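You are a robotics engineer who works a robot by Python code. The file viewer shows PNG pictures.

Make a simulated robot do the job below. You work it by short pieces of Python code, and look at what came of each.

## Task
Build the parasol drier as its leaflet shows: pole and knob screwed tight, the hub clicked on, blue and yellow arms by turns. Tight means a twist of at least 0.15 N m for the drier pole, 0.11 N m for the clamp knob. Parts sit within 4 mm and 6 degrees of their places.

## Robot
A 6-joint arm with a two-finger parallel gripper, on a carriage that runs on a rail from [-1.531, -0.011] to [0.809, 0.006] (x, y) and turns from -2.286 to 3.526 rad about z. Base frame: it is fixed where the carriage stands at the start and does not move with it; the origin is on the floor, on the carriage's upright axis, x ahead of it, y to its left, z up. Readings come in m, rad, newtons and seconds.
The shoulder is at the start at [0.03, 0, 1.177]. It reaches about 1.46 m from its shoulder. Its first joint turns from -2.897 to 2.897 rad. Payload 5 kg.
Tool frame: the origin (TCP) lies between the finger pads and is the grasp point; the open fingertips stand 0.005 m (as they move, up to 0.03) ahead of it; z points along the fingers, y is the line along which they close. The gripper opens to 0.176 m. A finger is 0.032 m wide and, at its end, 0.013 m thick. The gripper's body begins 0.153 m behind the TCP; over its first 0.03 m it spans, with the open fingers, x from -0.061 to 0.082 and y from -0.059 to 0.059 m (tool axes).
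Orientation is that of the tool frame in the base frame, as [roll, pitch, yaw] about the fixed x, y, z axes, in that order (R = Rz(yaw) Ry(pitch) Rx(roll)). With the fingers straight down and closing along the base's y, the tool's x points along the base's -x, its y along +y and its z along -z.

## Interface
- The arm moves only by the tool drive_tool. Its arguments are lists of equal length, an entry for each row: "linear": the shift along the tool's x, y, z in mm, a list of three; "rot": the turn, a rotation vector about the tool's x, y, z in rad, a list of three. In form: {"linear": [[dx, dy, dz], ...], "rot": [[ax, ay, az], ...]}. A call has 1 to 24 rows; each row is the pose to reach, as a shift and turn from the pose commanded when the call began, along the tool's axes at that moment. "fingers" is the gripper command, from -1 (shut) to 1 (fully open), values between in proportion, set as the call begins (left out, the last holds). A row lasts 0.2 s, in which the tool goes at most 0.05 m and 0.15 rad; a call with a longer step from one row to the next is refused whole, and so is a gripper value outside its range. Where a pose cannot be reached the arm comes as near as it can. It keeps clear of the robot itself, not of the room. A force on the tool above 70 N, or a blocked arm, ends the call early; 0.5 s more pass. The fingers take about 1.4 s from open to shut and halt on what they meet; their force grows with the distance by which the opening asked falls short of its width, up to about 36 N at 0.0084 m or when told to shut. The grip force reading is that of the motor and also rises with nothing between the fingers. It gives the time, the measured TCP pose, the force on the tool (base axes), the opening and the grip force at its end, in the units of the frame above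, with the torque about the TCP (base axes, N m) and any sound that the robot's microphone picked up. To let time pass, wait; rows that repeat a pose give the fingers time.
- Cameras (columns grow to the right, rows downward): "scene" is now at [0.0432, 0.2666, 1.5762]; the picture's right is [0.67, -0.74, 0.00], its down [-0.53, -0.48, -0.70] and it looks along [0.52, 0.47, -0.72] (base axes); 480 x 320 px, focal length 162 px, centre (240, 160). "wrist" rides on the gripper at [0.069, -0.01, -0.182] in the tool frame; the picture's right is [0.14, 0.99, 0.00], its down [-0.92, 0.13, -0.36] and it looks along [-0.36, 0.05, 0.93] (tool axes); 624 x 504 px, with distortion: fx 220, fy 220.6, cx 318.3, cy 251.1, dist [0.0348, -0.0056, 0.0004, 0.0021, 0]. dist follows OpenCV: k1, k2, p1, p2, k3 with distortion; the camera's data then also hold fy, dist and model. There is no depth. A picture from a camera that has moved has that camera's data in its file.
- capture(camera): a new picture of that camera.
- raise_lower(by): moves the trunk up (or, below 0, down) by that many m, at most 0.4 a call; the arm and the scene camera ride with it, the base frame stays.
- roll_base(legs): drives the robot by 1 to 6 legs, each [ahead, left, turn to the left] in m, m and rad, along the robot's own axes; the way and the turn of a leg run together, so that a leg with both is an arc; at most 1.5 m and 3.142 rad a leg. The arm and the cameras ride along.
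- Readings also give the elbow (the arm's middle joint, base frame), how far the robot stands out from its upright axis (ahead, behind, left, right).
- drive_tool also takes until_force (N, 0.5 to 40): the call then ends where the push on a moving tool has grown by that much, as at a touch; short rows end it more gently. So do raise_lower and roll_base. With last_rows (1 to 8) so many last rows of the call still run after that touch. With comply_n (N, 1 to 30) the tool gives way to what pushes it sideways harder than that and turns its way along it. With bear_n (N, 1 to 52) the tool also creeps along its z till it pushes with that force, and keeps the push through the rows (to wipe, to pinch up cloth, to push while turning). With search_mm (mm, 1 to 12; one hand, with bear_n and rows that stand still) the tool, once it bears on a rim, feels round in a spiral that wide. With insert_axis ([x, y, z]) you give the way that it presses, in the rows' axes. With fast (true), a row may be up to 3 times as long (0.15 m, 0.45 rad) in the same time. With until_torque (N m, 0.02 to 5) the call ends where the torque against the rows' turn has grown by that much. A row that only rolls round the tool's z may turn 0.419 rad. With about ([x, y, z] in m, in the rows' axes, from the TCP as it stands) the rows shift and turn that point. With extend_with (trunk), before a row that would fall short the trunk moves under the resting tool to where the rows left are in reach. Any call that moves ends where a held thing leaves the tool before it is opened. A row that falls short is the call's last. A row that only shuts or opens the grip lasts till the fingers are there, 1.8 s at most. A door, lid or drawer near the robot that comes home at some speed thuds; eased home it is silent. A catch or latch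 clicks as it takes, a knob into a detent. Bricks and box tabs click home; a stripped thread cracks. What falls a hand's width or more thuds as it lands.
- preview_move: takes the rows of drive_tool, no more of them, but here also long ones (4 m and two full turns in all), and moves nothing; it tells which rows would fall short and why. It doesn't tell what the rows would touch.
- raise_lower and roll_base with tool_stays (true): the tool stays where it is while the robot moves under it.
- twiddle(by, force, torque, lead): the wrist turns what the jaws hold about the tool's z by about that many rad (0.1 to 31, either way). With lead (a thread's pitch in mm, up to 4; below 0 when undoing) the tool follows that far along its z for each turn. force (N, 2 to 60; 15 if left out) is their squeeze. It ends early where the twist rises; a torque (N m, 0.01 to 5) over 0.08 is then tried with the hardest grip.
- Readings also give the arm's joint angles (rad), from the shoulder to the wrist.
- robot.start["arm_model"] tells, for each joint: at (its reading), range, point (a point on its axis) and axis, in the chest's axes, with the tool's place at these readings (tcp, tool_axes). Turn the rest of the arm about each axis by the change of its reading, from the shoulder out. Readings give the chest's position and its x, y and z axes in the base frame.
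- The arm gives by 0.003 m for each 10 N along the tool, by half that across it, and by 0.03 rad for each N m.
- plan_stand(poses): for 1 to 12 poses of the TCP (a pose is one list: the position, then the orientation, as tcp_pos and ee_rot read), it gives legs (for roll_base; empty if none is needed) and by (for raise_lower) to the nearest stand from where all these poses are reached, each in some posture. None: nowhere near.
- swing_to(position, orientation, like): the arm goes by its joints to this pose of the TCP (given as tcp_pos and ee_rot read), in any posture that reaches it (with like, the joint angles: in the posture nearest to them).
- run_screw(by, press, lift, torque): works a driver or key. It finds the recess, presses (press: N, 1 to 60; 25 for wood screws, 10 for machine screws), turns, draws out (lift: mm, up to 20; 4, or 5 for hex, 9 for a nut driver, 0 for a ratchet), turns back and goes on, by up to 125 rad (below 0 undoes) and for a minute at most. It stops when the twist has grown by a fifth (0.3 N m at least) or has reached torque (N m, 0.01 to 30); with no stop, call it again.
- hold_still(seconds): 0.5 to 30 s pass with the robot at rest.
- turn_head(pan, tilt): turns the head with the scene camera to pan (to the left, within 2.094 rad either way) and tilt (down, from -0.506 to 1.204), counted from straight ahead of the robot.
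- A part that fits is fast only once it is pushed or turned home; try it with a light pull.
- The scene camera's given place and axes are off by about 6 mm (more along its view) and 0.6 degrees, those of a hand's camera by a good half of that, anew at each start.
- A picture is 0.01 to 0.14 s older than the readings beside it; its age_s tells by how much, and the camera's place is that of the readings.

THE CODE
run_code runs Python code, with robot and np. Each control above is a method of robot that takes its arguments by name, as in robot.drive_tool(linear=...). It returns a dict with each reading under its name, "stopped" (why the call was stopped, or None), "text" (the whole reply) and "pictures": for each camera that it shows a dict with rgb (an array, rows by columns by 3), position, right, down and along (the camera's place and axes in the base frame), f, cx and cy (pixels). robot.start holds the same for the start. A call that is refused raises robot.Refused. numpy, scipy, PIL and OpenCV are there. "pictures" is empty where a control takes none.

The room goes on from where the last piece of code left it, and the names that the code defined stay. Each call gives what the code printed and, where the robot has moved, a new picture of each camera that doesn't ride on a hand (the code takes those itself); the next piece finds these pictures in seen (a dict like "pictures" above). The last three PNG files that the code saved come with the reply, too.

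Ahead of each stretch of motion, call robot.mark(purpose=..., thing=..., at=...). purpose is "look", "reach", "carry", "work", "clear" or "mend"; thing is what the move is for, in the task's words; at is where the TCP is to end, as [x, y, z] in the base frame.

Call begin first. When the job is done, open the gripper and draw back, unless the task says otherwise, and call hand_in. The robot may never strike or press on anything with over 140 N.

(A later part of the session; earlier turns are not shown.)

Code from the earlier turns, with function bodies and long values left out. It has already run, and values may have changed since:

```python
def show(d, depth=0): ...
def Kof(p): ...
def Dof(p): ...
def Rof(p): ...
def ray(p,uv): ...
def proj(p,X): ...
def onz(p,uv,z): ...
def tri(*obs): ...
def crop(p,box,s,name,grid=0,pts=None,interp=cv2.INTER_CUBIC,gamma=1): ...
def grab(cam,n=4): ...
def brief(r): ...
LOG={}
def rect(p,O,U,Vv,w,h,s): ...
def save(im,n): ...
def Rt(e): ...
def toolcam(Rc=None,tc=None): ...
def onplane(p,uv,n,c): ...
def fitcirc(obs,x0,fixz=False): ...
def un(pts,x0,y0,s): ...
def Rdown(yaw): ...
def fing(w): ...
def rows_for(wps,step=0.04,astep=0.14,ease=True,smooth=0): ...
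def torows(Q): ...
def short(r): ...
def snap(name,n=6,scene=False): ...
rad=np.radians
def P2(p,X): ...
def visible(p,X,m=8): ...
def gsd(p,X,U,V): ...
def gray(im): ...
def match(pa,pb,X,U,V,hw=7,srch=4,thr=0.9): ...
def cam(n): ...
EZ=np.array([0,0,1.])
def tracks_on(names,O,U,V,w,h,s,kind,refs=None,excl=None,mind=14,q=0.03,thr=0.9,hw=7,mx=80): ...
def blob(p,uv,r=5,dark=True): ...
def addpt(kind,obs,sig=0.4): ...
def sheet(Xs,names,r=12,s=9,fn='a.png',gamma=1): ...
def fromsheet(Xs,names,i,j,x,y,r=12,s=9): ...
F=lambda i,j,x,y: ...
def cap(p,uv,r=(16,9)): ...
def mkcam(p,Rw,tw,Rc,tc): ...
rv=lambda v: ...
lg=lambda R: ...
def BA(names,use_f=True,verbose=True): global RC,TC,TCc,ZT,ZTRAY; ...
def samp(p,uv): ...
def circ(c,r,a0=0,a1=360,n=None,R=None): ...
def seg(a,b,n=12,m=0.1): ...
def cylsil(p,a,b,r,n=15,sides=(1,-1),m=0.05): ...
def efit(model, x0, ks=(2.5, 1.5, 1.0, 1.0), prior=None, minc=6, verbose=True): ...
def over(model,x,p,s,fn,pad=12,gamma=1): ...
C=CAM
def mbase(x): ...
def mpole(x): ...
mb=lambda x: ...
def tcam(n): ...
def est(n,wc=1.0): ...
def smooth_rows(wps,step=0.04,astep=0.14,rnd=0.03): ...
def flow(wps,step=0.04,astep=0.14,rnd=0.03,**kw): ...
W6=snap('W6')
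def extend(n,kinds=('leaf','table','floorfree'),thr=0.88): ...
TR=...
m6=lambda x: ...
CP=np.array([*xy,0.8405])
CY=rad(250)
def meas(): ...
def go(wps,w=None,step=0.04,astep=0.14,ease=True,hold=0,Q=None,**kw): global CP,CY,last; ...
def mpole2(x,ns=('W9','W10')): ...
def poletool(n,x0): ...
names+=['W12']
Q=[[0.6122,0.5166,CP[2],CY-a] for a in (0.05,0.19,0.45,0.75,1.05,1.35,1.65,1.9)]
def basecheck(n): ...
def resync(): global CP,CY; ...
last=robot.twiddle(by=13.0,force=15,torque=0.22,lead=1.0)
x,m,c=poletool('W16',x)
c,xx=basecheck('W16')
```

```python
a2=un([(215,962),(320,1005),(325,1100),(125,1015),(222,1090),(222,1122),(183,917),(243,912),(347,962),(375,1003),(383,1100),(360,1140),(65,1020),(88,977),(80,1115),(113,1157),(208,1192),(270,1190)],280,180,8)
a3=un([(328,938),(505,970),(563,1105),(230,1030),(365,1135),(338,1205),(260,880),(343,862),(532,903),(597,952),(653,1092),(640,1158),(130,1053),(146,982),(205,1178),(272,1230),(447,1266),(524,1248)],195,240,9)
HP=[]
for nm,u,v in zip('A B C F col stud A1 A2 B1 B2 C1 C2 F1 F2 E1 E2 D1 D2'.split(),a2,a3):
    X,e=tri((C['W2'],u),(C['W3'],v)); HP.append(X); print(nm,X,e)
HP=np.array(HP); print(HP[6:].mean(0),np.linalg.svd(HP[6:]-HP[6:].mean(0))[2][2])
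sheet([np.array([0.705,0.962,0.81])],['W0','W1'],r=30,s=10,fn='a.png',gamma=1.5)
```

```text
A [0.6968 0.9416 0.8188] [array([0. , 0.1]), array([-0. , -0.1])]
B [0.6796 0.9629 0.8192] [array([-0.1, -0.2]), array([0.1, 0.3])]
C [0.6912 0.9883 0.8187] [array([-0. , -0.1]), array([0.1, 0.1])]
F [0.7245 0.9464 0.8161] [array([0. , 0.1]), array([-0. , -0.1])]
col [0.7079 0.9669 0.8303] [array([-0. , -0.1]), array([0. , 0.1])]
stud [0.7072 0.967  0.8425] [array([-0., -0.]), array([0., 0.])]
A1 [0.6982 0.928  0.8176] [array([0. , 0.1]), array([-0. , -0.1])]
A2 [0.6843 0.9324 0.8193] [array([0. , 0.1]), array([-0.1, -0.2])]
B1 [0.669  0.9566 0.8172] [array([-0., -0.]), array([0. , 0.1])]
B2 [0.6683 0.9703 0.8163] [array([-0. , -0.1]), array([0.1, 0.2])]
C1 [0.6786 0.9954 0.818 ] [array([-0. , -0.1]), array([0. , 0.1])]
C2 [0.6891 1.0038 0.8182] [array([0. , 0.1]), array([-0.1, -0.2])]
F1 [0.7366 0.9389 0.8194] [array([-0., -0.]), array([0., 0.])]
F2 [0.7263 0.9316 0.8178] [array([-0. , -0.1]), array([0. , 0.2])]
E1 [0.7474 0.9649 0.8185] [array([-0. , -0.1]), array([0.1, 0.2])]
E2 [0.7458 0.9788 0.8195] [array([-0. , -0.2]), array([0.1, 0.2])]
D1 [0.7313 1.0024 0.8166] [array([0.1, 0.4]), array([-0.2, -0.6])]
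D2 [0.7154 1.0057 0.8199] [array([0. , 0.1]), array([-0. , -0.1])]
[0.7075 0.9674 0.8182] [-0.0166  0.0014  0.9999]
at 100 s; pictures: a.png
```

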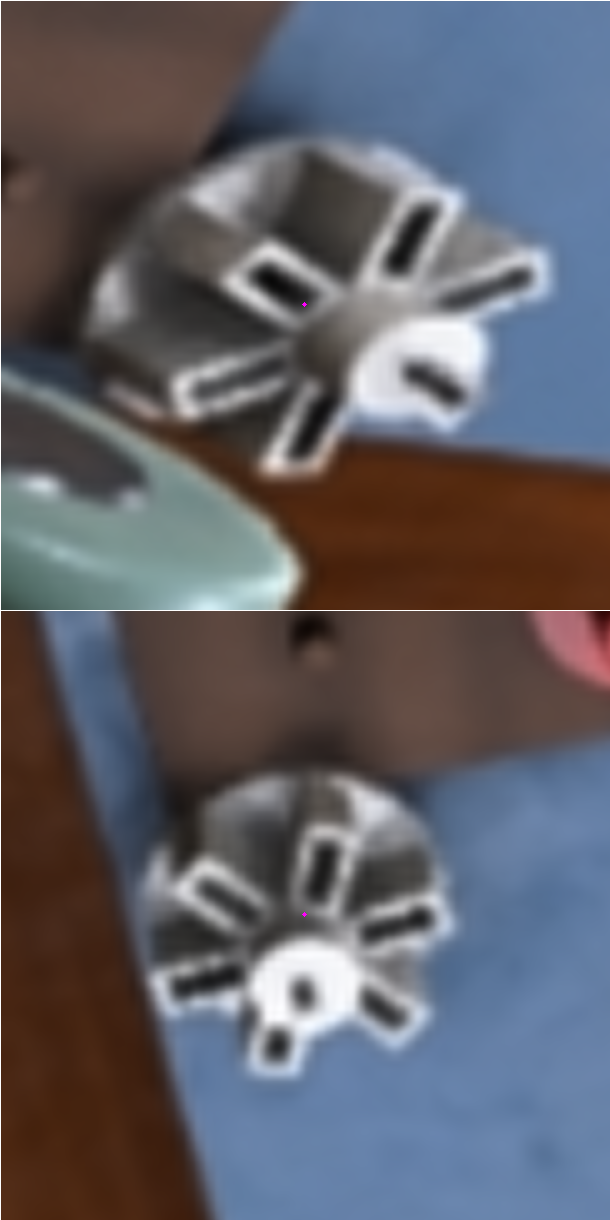

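```python
robot.mark(purpose='clear',thing='drier pole',at=[0.6122,0.5166,1.02])
go([[0.6122,0.5166,1.022,CY]],w=0.105,step=0.035)
W17=snap('W17')
robot.mark(purpose='reach',thing='hub',at=[0.7077,0.967,0.824])
flow([[0.64,0.65,1.03,rad(250)],[0.7075,0.966,0.93,rad(278)],[0.7075,0.966,0.868,rad(278)]],rnd=0.06,step=0.045)
W18=snap('W18'); crop(W18,(0,0,624,420),2.4,'a.png',50); crop(W18,(256,170,376,290),9,'b.png',10,gamma=1.3)
```

```text
clock: 101.1 | tcp_pos: [0.6127, 0.5167, 1.0229] | ee_rot: [-3.139, -0.002, -2.122] | force: [-0.2, -0.2, -0.3] | ft_torque: [-0.02, -0.02, -0.01] | opening: 0.1051 | grip_force: 0.0 | joint angles: [-0.728, 0.379, 0.0, 2.335, 0.0, 0.431, 0.913] | joints allow a turn about the tool's z of: [2.094, -3.84]
cmd [0.6122 0.5166 1.022 ] -2.129 err mm [0.5 0.1 0.9]
W17 tcp by cam - cmd mm [1.3 1.6 0.4] rot mrad [-4.4 -1.5  2.4]
clock: 104.2 | tcp_pos: [0.7076, 0.9663, 0.8656] | ee_rot: [-3.14, -0.005, -1.427] | force: [-0.7, 1.0, -0.4] | ft_torque: [-0.03, 0.02, 0.0] | opening: 0.1051 | grip_force: 0.0 | joint angles: [-0.463, 0.995, 0.0, 1.346, 0.0, 0.806, -0.052] | joints allow a turn about the tool's z of: [2.967, -2.967]
cmd [0.7075 0.966  0.868 ] -1.4312 err mm [ 0.1  0.3 -2.4]
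W18 tcp by cam - cmd mm [-0.5  0.7 -3.1] rot mrad [-6.2 -0.5  3.7]
at 104 s; pictures: scene, a.png, b.png
```

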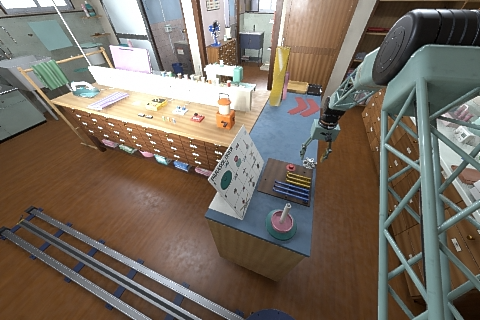

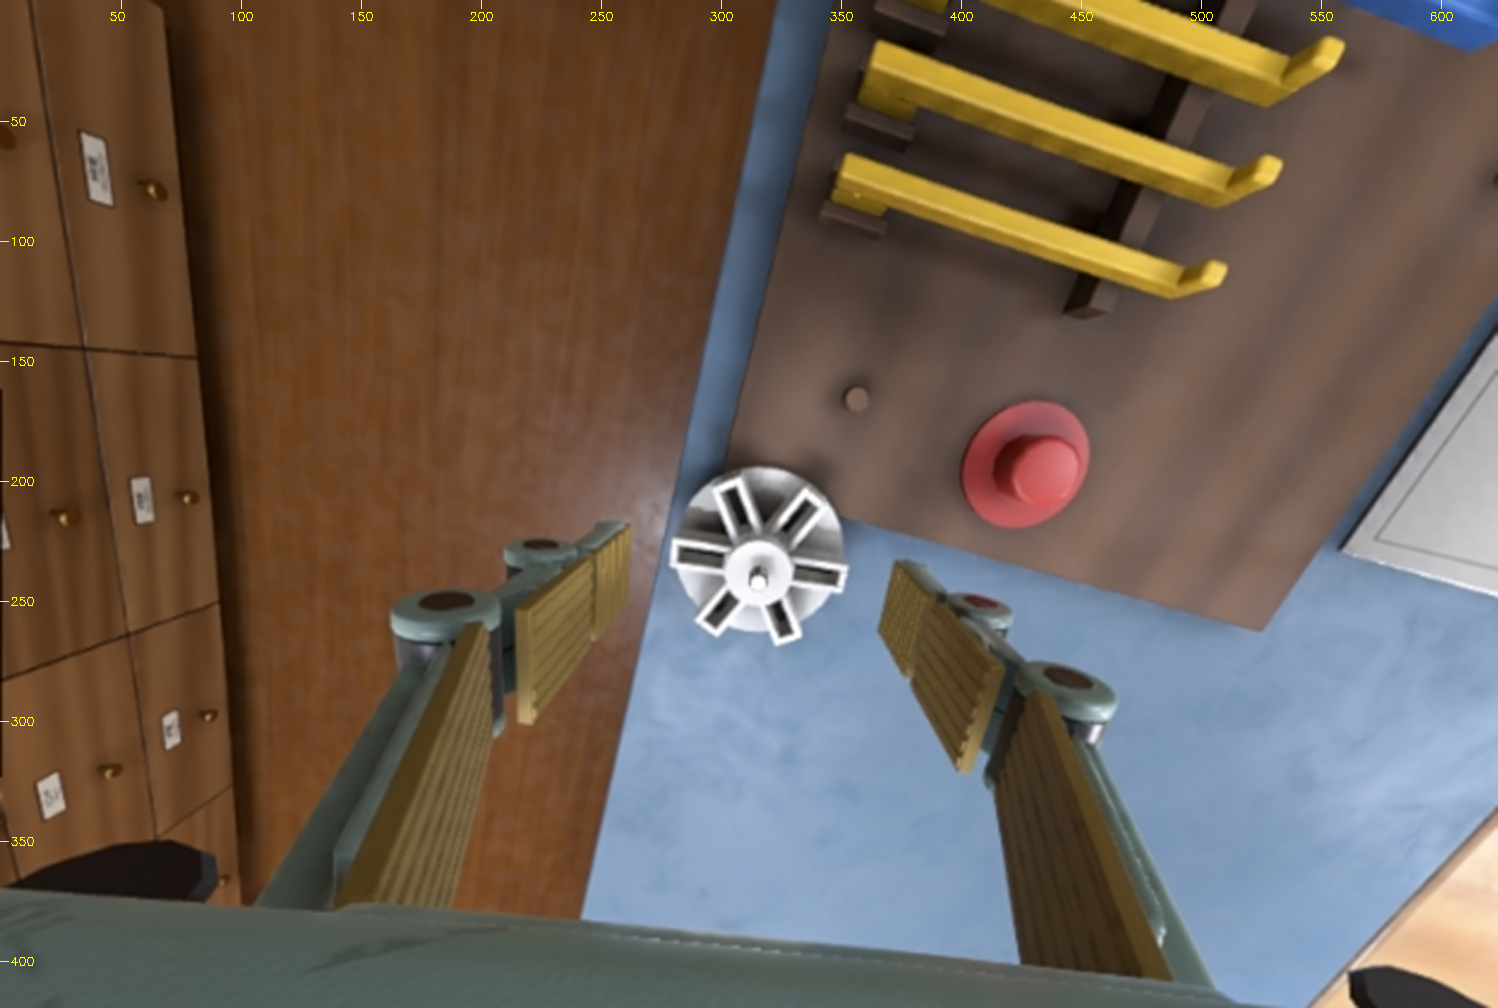

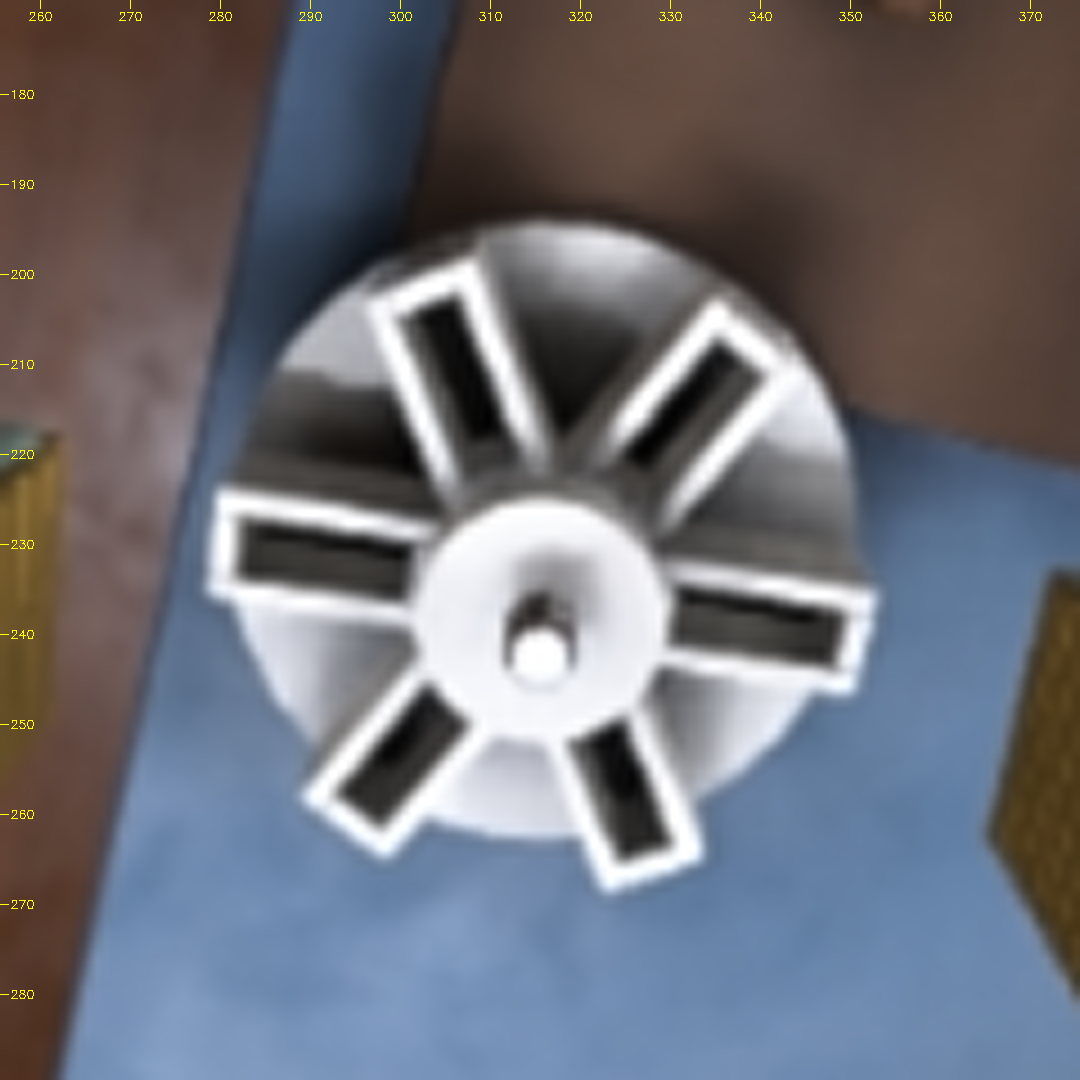

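```python
for n in ('W17','W18'): est(n); extend(n)
names+=['W17','W18']
trays=[t for t in TR if t['kind']=='tray']; print([t['X'] for t in trays], P2(C['W18'],trays[1]['X']))
BA(names,verbose=False)
def hubsegs(c,yaw,S,R=np.eye(3),skip=()):
    wi,wo,ri,ro,rc,hc,hs=S; o=[]; c=np.array(c); ez=R[:,2]
    for k in range(6):
        if k in skip: continue
        a=yaw+k*np.pi/3; e=R@np.array([np.cos(a),np.sin(a),0]); t=np.cross(ez,e)
        for w in (wi,-wi,wo,-wo): o.append(seg(c+e*0.021+t*w,c+e*0.035+t*w,5,0))
        o.append(seg(c+e*ri+t*0.002,c+e*ri-t*0.002,3,0)); o.append(seg(c+e*ro+t*0.004,c+e*ro-t*0.004,3,0))
    o.append(circ(c+ez*hc,rc,0,360,30,R)); o.append(circ(c+ez*hs,0.003,0,360,10,R))
    return o
mh=lambda x:[(C[n],s) for n in ('W2','W3','W18') for s in hubsegs(x[:3],x[3],x[4:11],rv([x[11],x[12],0]))]
xh=efit(mh,[0.7077,0.967,0.818,rad(8),0.0035,0.0064,0.0365,0.0395,0.0145,0.012,0.024,0,0],ks=(1.2,1,1,1)); print(np.degrees(xh[3]))
over(mh,xh,C['W18'],11,'a.png')
print(efit(lambda x:[(C['W18'],circ([xh[0],xh[1],x[0]],x[1],20,170)),(C['W3'],circ([xh[0],xh[1],x[2]],x[1],150,260)),(C['W2'],circ([xh[0],xh[1],x[2]],x[1],170,290)),(C['W18'],circ([xh[0],xh[1],x[2]],x[1],220,330))],[0.796,0.04,0.792]))
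xp17=efit(lambda x:[(C['W17'],circ([x[0],x[1],0.9707],0.011,-40,160)),(C['W17'],circ([x[0],x[1],0.9821],0.0045))]+[(C['W17'],s) for s in cylsil(C['W17'],[x[2],x[3],0.8095],[x[0],x[1],0.9707],0.011,20)],[0.6126,0.517,0.6126,0.517])
crop(W18,(330,0,580,150),6,'b.png',10)
```

```text
W17 matched 164
W18 matched 34
[array([0.4486, 0.659 , 0.7912]), array([0.4461, 0.9384, 0.7912]), array([0.738 , 0.6613, 0.7912])] [525.0773 262.8152]
mount rot mrad [-2.3  4.4  1.7] pos mm [-0.85  2.41  0.16] sd [0.6  0.61 0.55 0.35 0.14 3.49] G [ 0.7799  0.7912  0.003  -0.0065 -0.      0.0002  0.0006 -0.0004]
track rms median 0.24921440319038918 n>2 0 288
[ 0.7075  0.9676  0.8181  0.1193  0.0036  0.0071  0.0366  0.0402  0.0147  0.0122  0.0245  0.001  -0.0005] n 552 / 588 mad 0.2
6.8367030455580755
[0.7989 0.0409 0.7941] n 78 / 81 mad 0.2
[0.7989 0.0409 0.7941]
[0.6127 0.5171 0.6125 0.5162] n 113 / 133 mad 0.22
at 104 s; pictures: a.png, b.png
```

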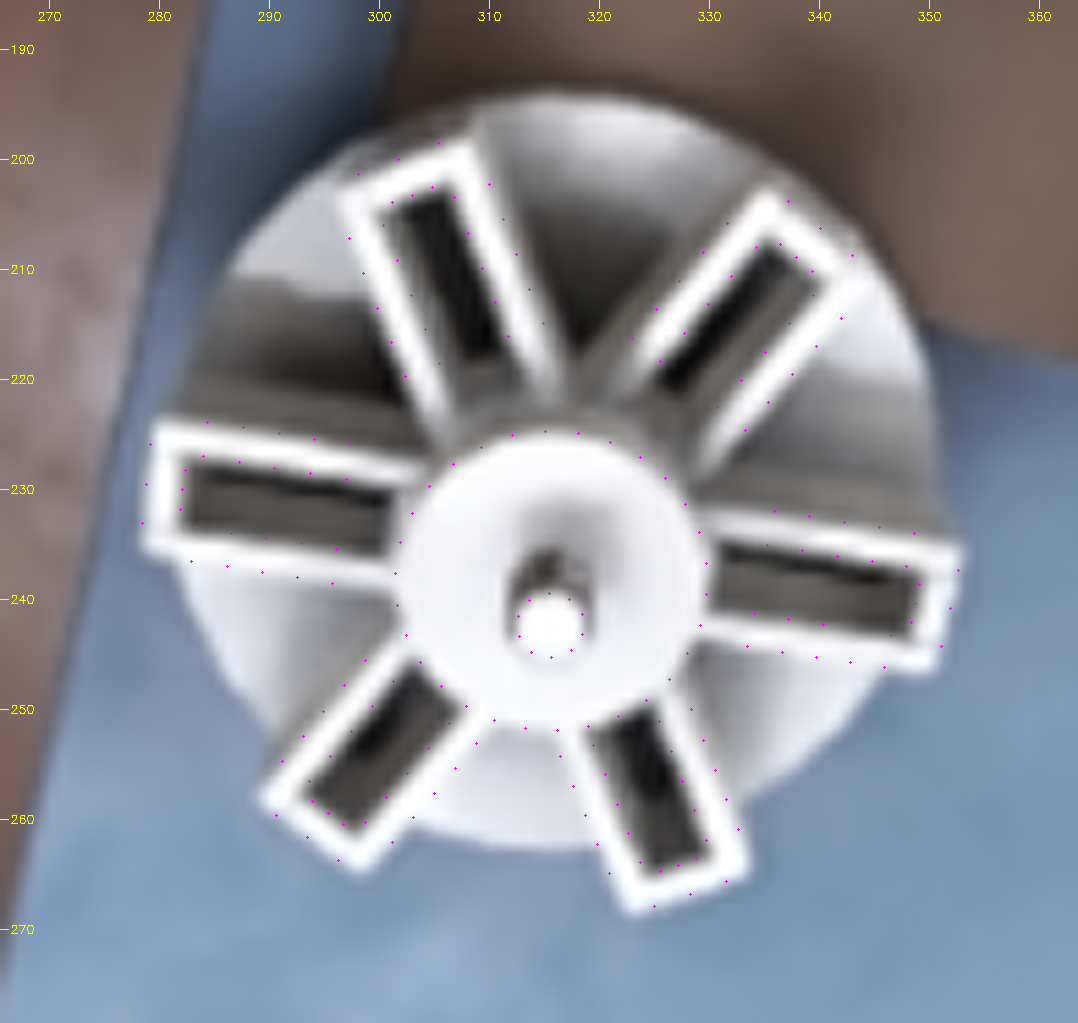

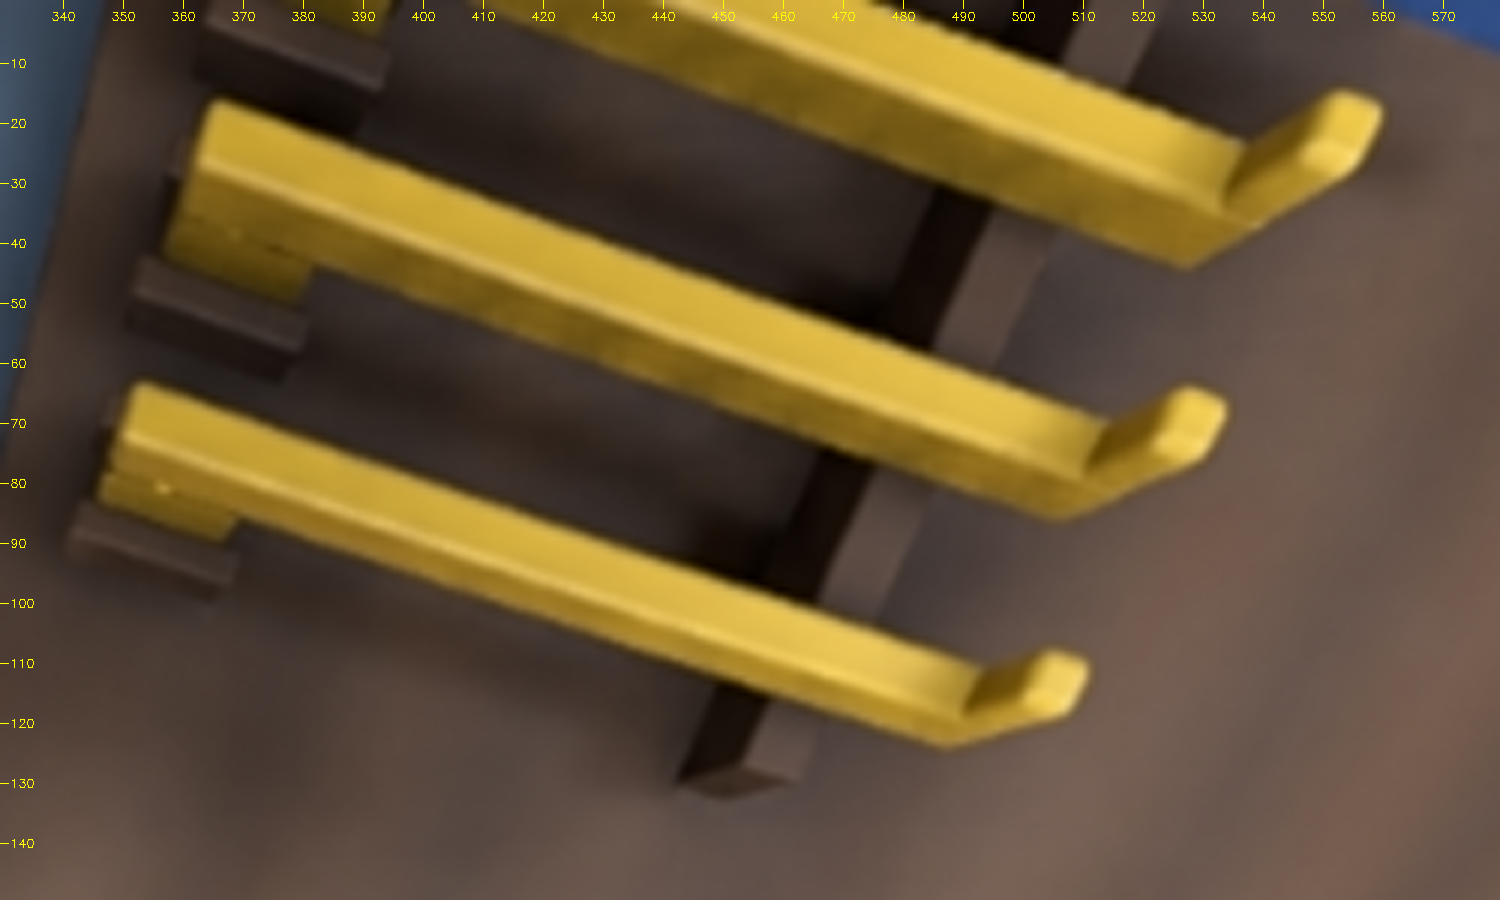

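```python
HS=xh[4:11].copy()
go([[0.7075,0.9666,0.829,rad(276.8)]],step=0.018)
W19=snap('W19')
def hubtool(n,x0,tilt=True):
    c=tcam(n); F=np.diag([1.,-1,-1])
    m=lambda x:[(c,s) for s in hubsegs(x[:3],x[3],HS,rv([x[4],x[5],0])@F)]
    x=efit(m,x0,ks=(1.5,1,1,1),prior=[1,1,1,1]+[1 if tilt else 1e-4]*2); return x,m,c
xt,m,c=hubtool('W19',[0,0,0.0105,rad(30),0,0],False)
d=Rdown(CY)@np.array([xt[0],xt[1],0]); assert np.linalg.norm(d)<0.003
go([[*(CP+d),CY]],w=0.066,hold=4)
if last['grip_force']<20: go([[*CP,CY]],w=0.066)
W20=snap('W20'); xt,m,c=hubtool('W20',[0,0,xt[2],rad(30),0,0]); over(m,xt,c,8,'a.png',pad=25)
```

```text
clock: 105.4 | tcp_pos: [0.7082, 0.9657, 0.825] | ee_rot: [3.141, -0.011, -1.45] | force: [0.0, 0.7, -0.2] | ft_torque: [0.01, 0.02, 0.0] | opening: 0.1051 | grip_force: 0.2 | joint angles: [-0.463, 1.04, 0.0, 1.339, 0.0, 0.775, -0.028] | joints allow a turn about the tool's z of: [2.967, -2.967]
cmd [0.7075 0.9666 0.829 ] -1.4521 err mm [ 0.7 -0.9 -4. ]
W19 tcp by cam - cmd mm [-0.4 -2.  -3.9] rot mrad [-13.5  -1.8   0.5]
[-0.0011 -0.0005  0.0077  0.5236  0.     -0.    ] n 193 / 196 mad 0.2
clock: 106.5 | tcp_pos: [0.7074, 0.9661, 0.8265] | ee_rot: [3.139, -0.008, -1.449] | force: [0.1, 0.1, 0.2] | mean force: [0.07, -0.13, 0.0] | ft_torque: [-0.01, 0.01, -0.01] | opening: 0.0795 | grip_force: 35.4 | joint angles: [-0.463, 1.038, 0.0, 1.34, 0.002, 0.77, -0.03] | joints allow a turn about the tool's z of: [2.967, -2.967]
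cmd [0.7079 0.9678 0.829 ] -1.4521 err mm [-0.5 -1.7 -2.5]
W20 tcp by cam - cmd mm [-2.9 -0.6 -3.4] rot mrad [-8.   0.2  3.6]
[-0.0012  0.      0.0087  0.5225 -0.0037 -0.0186] n 194 / 196 mad 0.2
at 107 s; pictures: scene, a.png
```

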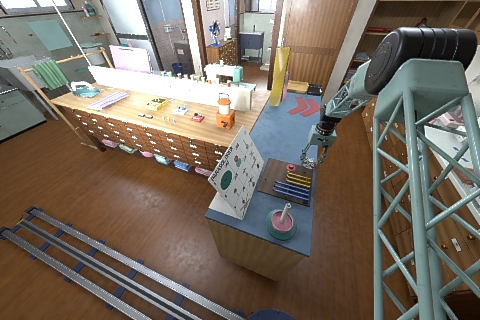

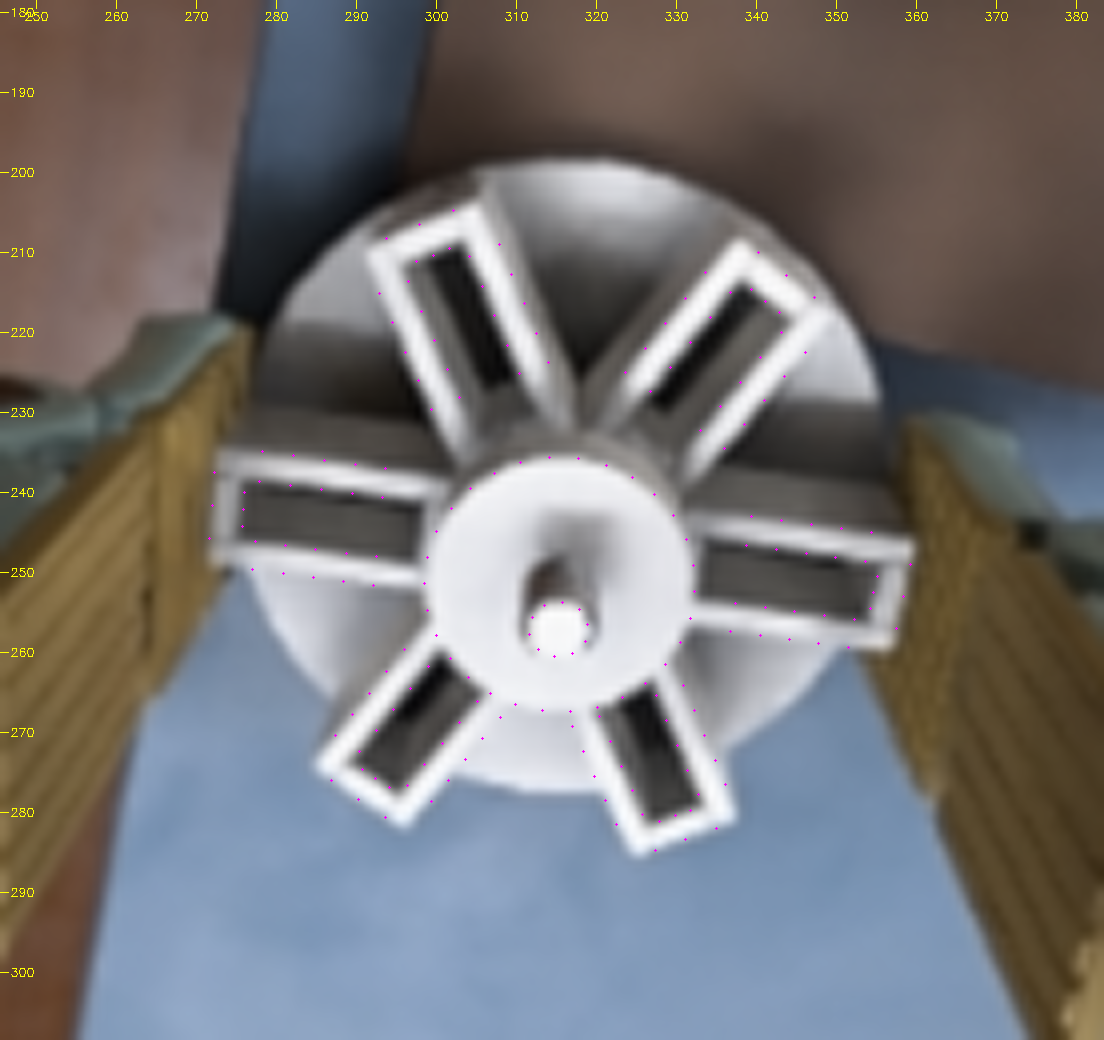

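```python
robot.mark(purpose='carry',thing='hub',at=[0.6128,0.5152,1.018])
flow([[CP[0],CP[1],0.90,CY],[0.65,0.68,1.06,rad(290)],[0.6128,0.5152,1.07,rad(296)],[0.6128,0.5152,1.040,rad(296)]],rnd=0.05)
W21=snap('W21',scene=True); xt,m,c=hubtool('W21',xt); over(m,xt,c,8,'a.png',pad=30)
est('W21');extend('W21');names+=['W21'];BA(names,verbose=False)
def axischeck(n,half=100,z=None):
    c=C[n]; a=np.degrees(LOG[n]['rot'][2])
    m=lambda x:[(c,circ([x[0],x[1],0.793],0.0737,a-half,a+half,60))]+[(c,circ([x[0],x[1],0.793+0.0364],r,a-half+15,a+half-15,50)) for r in (0.05,0.0462)]
    return efit(m,[0.6123,0.5168])
axischeck('W17');axischeck('W21')
c=C['W21']; print('hub bottom',c['tw']+c['Rw']@(xt[:3]+np.array([-0.0004,0,0.038])),'tcp',c['tw'],'tilt',lg(c['Rw']@Rdown(CY).T))
```

```text
clock: 110.2 | tcp_pos: [0.6141, 0.5165, 1.0399] | ee_rot: [3.139, -0.008, -1.116] | force: [-0.8, 0.9, -1.4] | ft_torque: [0.04, 0.02, 0.03] | opening: 0.0795 | grip_force: 35.7 | joint angles: [-0.724, 0.351, 0.0, 2.32, 0.005, 0.478, -0.108] | joints allow a turn about the tool's z of: [3.142, -2.793]
cmd [0.6128 0.5152 1.04  ] -1.117 err mm [ 1.3  1.3 -0.1]
W21 tcp by cam - cmd mm [ 0.5  2.2 -0.3] rot mrad [-8.4 -0.9  0.9]
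[-0.0012  0.      0.0088  0.5214  0.0027 -0.0165] n 190 / 196 mad 0.2
W21 matched 84
mount rot mrad [-2.6  4.6  1.6] pos mm [-0.86  2.35  0.05] sd [0.55 0.54 0.54 0.31 0.14 3.49] G [ 0.78    0.7914  0.0031 -0.0065 -0.0003  0.0002  0.0007 -0.0004]
track rms median 0.25965053717672054 n>2 0 288
[0.6123 0.5168] n 160 / 160 mad 0.1
[0.6122 0.517 ] n 159 / 160 mad 0.1
hub bottom [0.613  0.5181 0.9927] tcp [0.6137 0.5171 1.0395] tilt [-0.0096 -0.0009  0.0011]
at 110 s; pictures: scene, a.png
```

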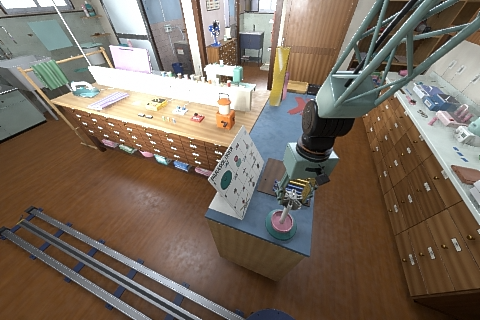

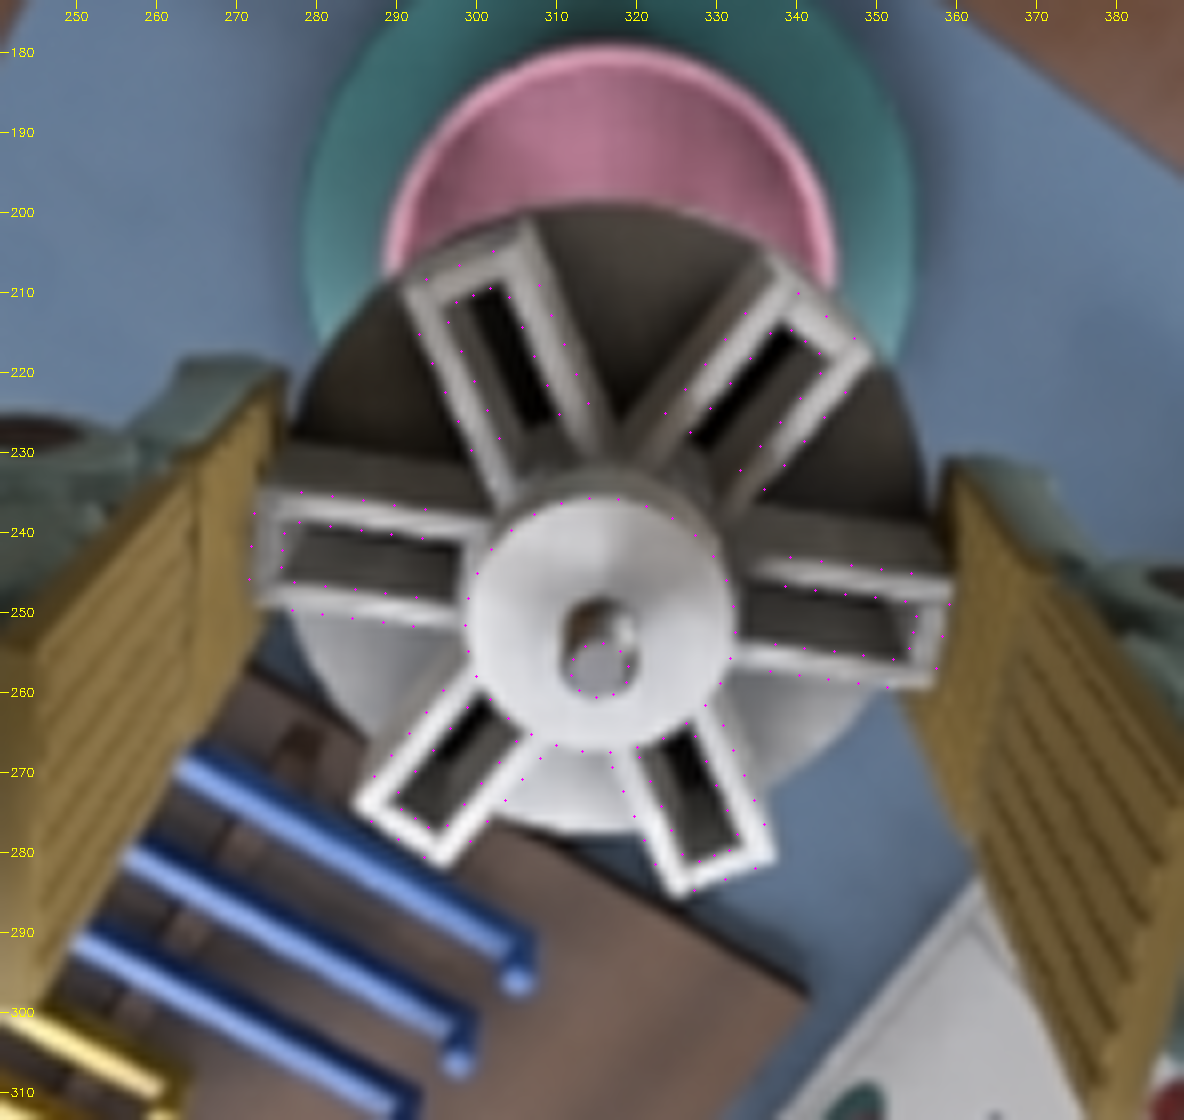

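```python
xy=CP[:2]+[-0.0004,-0.0008]
go([[*xy,1.034,CY],[*xy,1.014,CY]],step=0.003,until_force=5.0)
W22=snap('W22'); xt,m,c=hubtool('W22',xt); over(m,xt,c,8,'a.png',pad=30)
est('W22');axischeck('W22')
c=C['W22']; print('hub bottom',c['tw']+c['Rw']@(xt[:3]+np.array([-0.0004,0,0.038])),'tcp',c['tw'],'tilt',lg(c['Rw']@Rdown(CY).T))
```

```text
clock: 112.8 | tcp_pos: [0.6134, 0.5165, 1.0164] | ee_rot: [-3.139, 0.001, -1.116] | force: [-0.7, 3.9, -3.0] | ft_torque: [0.0, -0.05, -0.01] | opening: 0.0795 | grip_force: 35.5 | joint angles: [-0.73, 0.386, 0.0, 2.346, -0.002, 0.412, -0.096] | joints allow a turn about the tool's z of: [3.142, -2.793] | heard: snap | stopped in row 10: the force on the tool changed by as much as was asked; the commanded pose now lies on the row's line, as far along as the tool got
cmd [0.6124 0.5144 1.0157] -1.117 err mm [1.  2.1 0.7]
W22 tcp by cam - cmd mm [-1.3  0.6 -0.7] rot mrad [-0.5 -0.5  1.5]
[-0.0014 -0.      0.0087  0.5223  0.     -0.0053] n 188 / 196 mad 0.2
[0.6118 0.5164] n 160 / 160 mad 0.11
hub bottom [0.6116 0.5169 0.969 ] tcp [0.6123 0.5153 1.0157] tilt [ 0.0008 -0.0012  0.0013]
at 113 s; pictures: scene, a.png
```

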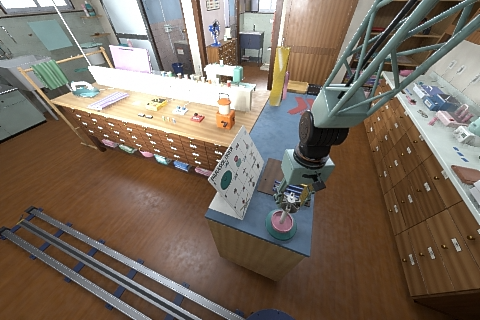

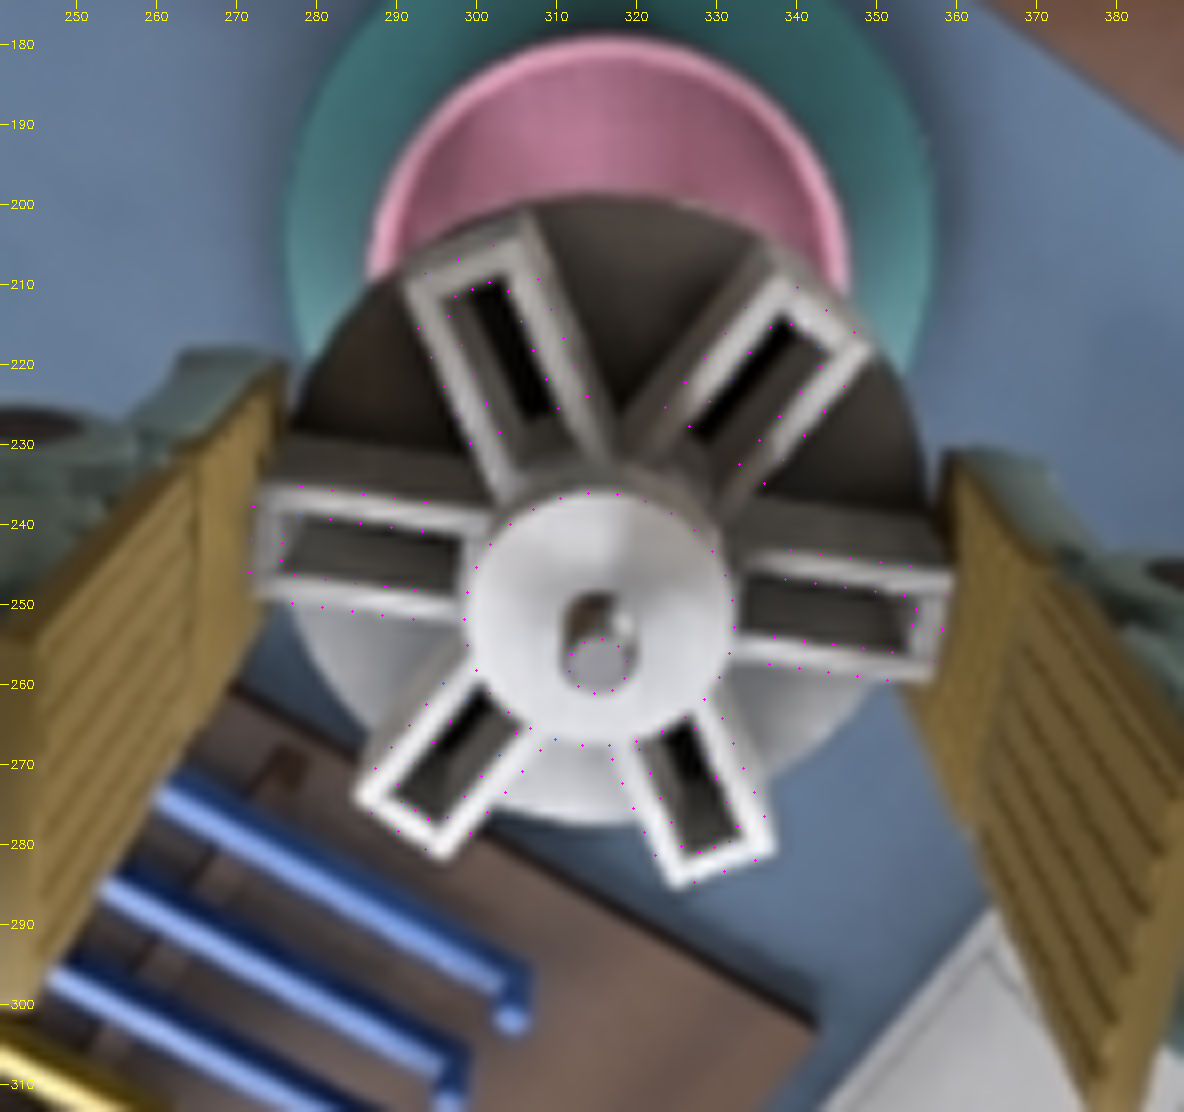

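```python
robot.mark(purpose='work',thing='hub',at=[0.6124,0.5148,1.0155])
xy=np.array([0.6123,0.5148])
go([[*xy,1.011,CY]],step=0.002,until_force=14.0)
go([[*xy,1.017,CY]],step=0.003,hold=1)
W23=snap('W23'); xt,m,c=hubtool('W23',xt)
est('W23');axischeck('W23')
```

```text
clock: 113.7 | tcp_pos: [0.6131, 0.5165, 1.0164] | ee_rot: [-3.139, -0.001, -1.116] | force: [4.3, 4.5, 10.6] | ft_torque: [0.01, -0.12, 0.0] | opening: 0.0795 | grip_force: 35.2 | joint angles: [-0.731, 0.386, 0.0, 2.344, -0.007, 0.412, -0.089] | joints allow a turn about the tool's z of: [3.142, -2.793]
cmd [0.6123 0.5148 1.011 ] -1.117 err mm [0.8 1.7 5.4]
clock: 114.6 | tcp_pos: [0.6131, 0.516, 1.0166] | ee_rot: [-3.137, 0.002, -1.116] | force: [1.0, 3.3, -8.6] | ft_torque: [0.1, -0.09, 0.03] | opening: 0.0795 | grip_force: 35.6 | joint angles: [-0.731, 0.384, 0.0, 2.347, -0.007, 0.408, -0.087] | joints allow a turn about the tool's z of: [3.142, -2.793]
cmd [0.6123 0.5148 1.017 ] -1.117 err mm [ 0.8  1.2 -0.4]
W23 tcp by cam - cmd mm [-1.2  0.6 -0.8] rot mrad [ 2.3 -1.7  2.2]
[-0.0014 -0.      0.0087  0.5227 -0.0011 -0.0042] n 186 / 196 mad 0.2
[0.612  0.5168] n 160 / 160 mad 0.1
at 115 s; pictures: scene
```

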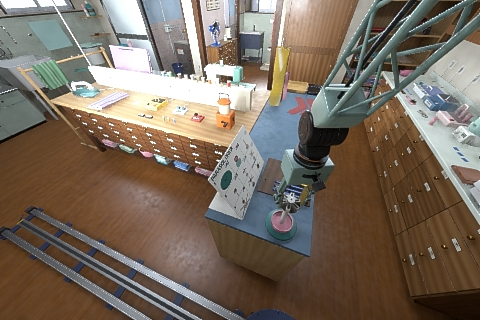

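```python
ims=[rect(C[n],[0.51,0.645,0.8225],[1,0,0],[0,1,0],0.24,0.205,3000) for n in ('W1','W2','W9','W3')]
save(np.vstack([np.hstack(ims[:2]),np.hstack(ims[2:])]),'a.png')
u=un([(140,380),(122,437),(97,497),(238,520),(225,542),(948,750),(1072,715),(1092,665),(965,715)],330,0,6)
for uv in u: print(onplane(C['W18'],uv,[0,1,0],0.8275))
crop(W6,(250,315,430,395),8,'b.png',10)
```

```text
[0.7193 0.8275 0.8484]
[0.7192 0.8275 0.8316]
[0.7198 0.8275 0.8091]
[0.6997 0.8275 0.8186]
[0.6996 0.8275 0.8092]
[0.59   0.8275 0.8228]
[0.5908 0.8275 0.8459]
[0.6008 0.8275 0.8599]
[0.5979 0.8275 0.8358]
at 115 s; pictures: a.png, b.png
```

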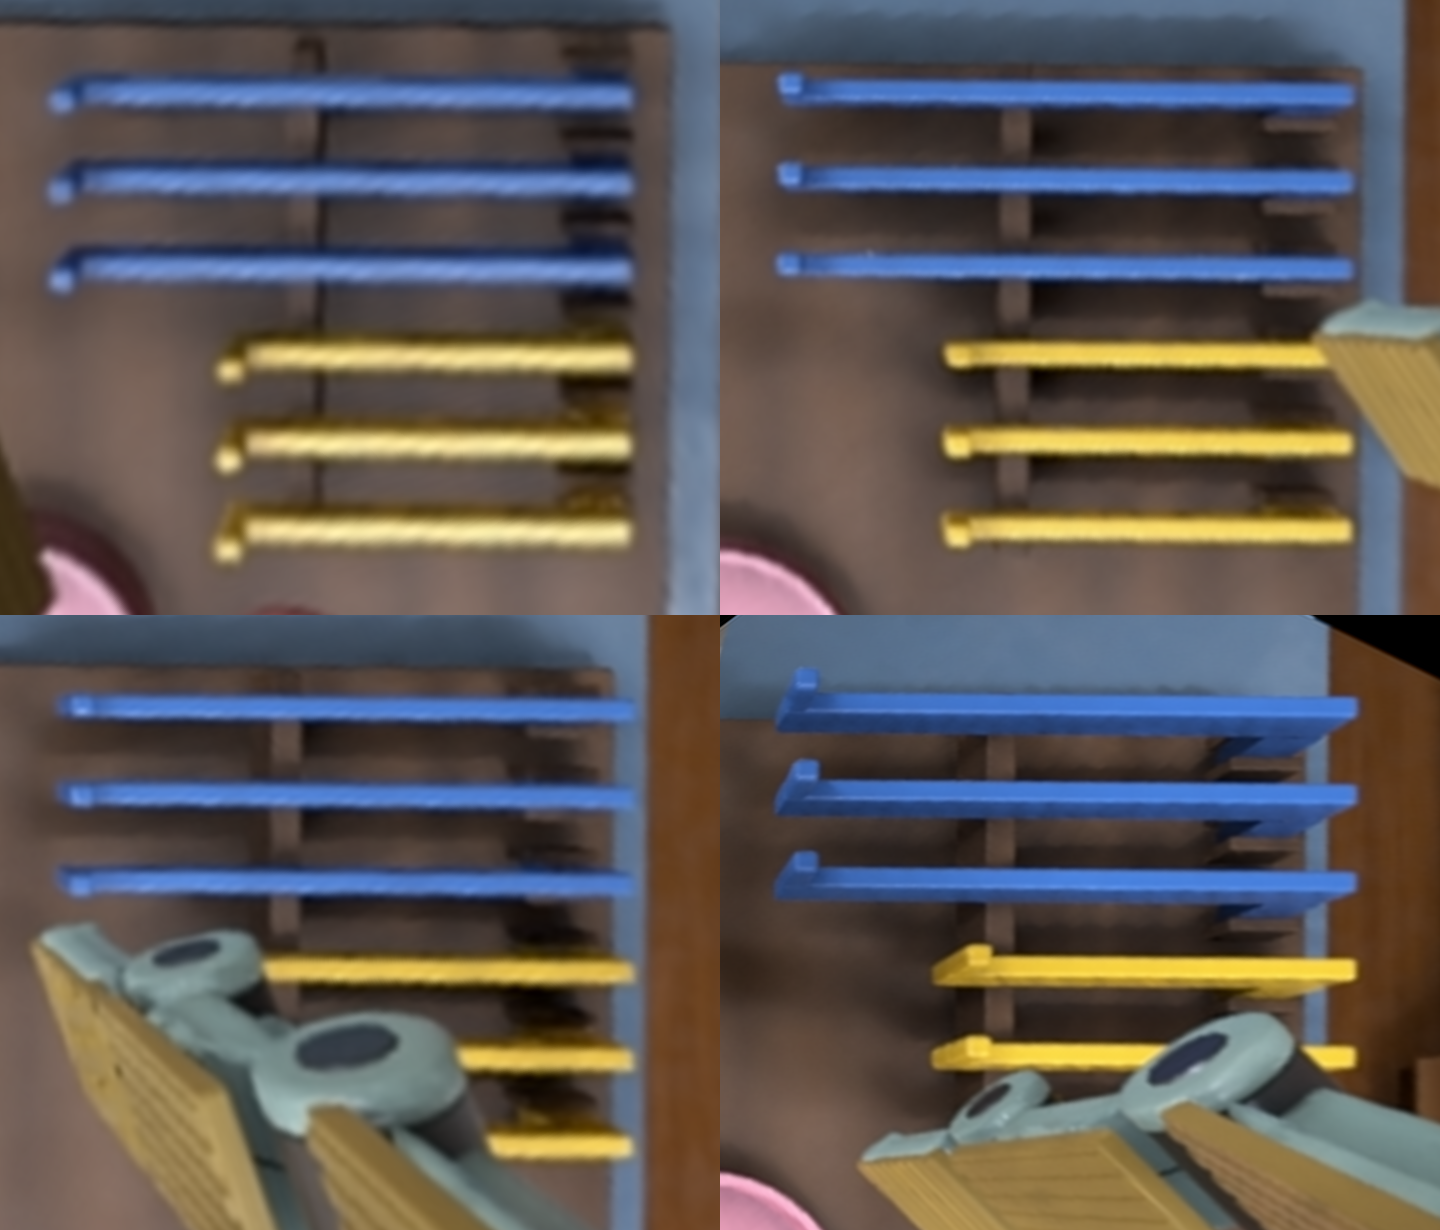

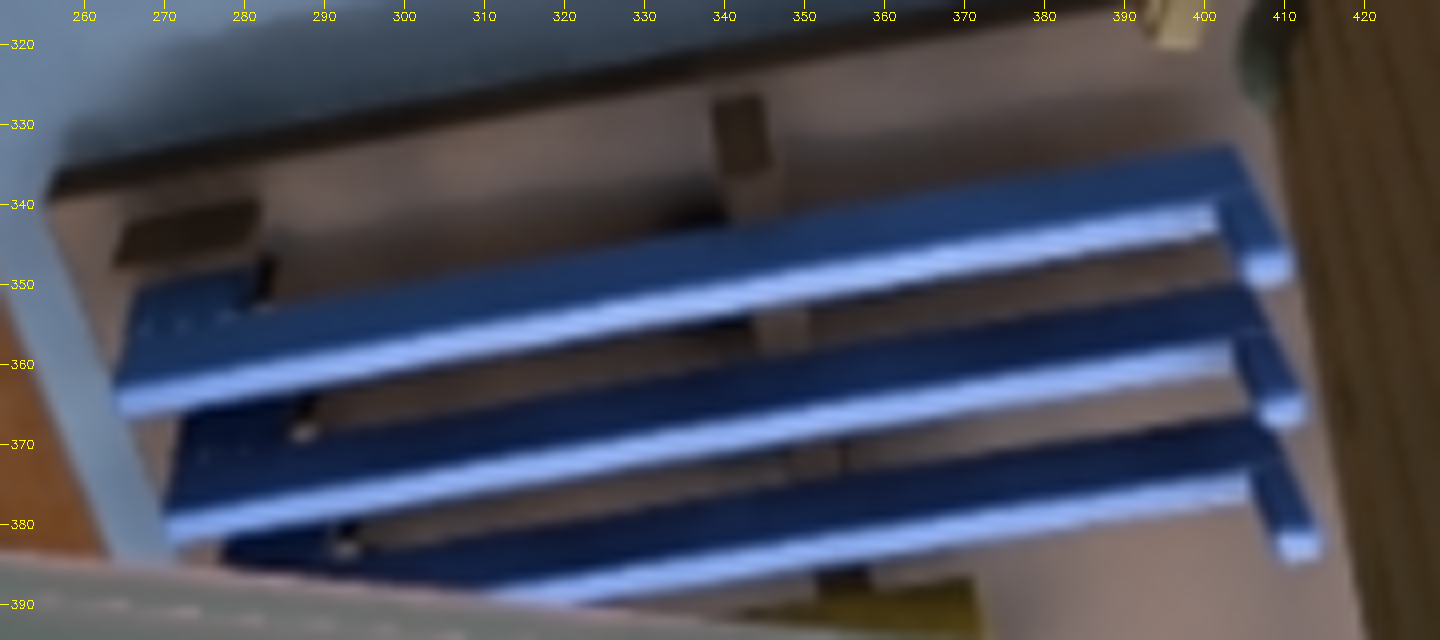

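```python
def rackmodel(x):
    xr,y0,dy,yaw,t,zt,zb,Lb,Ly,tl,sk,ztip=x; o=[]; e=np.array([-np.cos(yaw),-np.sin(yaw),0]); w=np.array([-np.sin(yaw),np.cos(yaw),0])
    for n,ks in (('W1',range(6)),('W2',(0,1,2,4,5)),('W3',(0,1,2,3)),('W9',(0,1,2)),('W6',(0,1)),('W18',(4,5))):
        p=C[n]
        for k in ks:
            r=np.array([xr+sk*k,y0+dy*k,0]); L=Lb if k<3 else Ly; s=np.sign((p['position']-r)@w); far=abs((p['position']-r)@w)>0.08
            Pt=lambda a,b,z:r+e*a+w*b+EZ*z
            o+=[(p,seg(Pt(0,-s*t/2,zt),Pt(L-.02,-s*t/2,zt),10)),(p,seg(Pt(0,-t/2,zt),Pt(0,t/2,zt),3,.3))]
            if far: o+=[(p,seg(Pt(0,s*t/2,zt),Pt(L-.02,s*t/2,zt),10)),(p,seg(Pt(0.03,s*t/2,zb),Pt(L,s*t/2,zb),10))]
            if n in('W6','W18'): o+=[(p,seg(Pt(L,s*t/2,zb),Pt(L,s*t/2,zt),4,.2)),(p,seg(Pt(tl,s*t/2,zb),Pt(tl,s*t/2,zb-0.008),4,.25)),(p,seg(Pt(0,s*t/2,zt),Pt(0,s*t/2,zb-0.008),6,.15)),(p,seg(Pt(L,-s*t/2,ztip),Pt(L-.007,-s*t/2,ztip),3,.3))]
    return o
xr=efit(rackmodel,[0.721,0.6765,0.029,0.004,0.007,0.8225,0.8095,0.19,0.135,0.021,0,0.834],ks=(2,1.2,1,1))
over(rackmodel,xr,C['W18'],7,'a.png');over(rackmodel,xr,C['W6'],8,'b.png')
```

```text
Traceback (most recent call last):
  File "code36", line 13, in <module>
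    xr=efit(rackmodel,[0.721,0.6765,0.029,0.004,0.007,0.8225,0.8095,0.19,0.135,0.021,0,0.834],ks=(2,1.2,1,1))
  File "code15", line 27, in efit
    sol=least_squares(f,x,loss='cauchy',f_scale=0.4,x_scale=1e-3); x=sol.x
  File "code15", line 24, in f
    r=[(((P2(p,X)-e)*n).sum(1))[ok] for (p,(X,T)),(e,n,ok) in zip(model(x),O)]
          ~~~~~~~^~
ValueError: operands could not be broadcast together with shapes (10,2) (4,2)
at 115 s; pictures: none, as the robot has not moved
```

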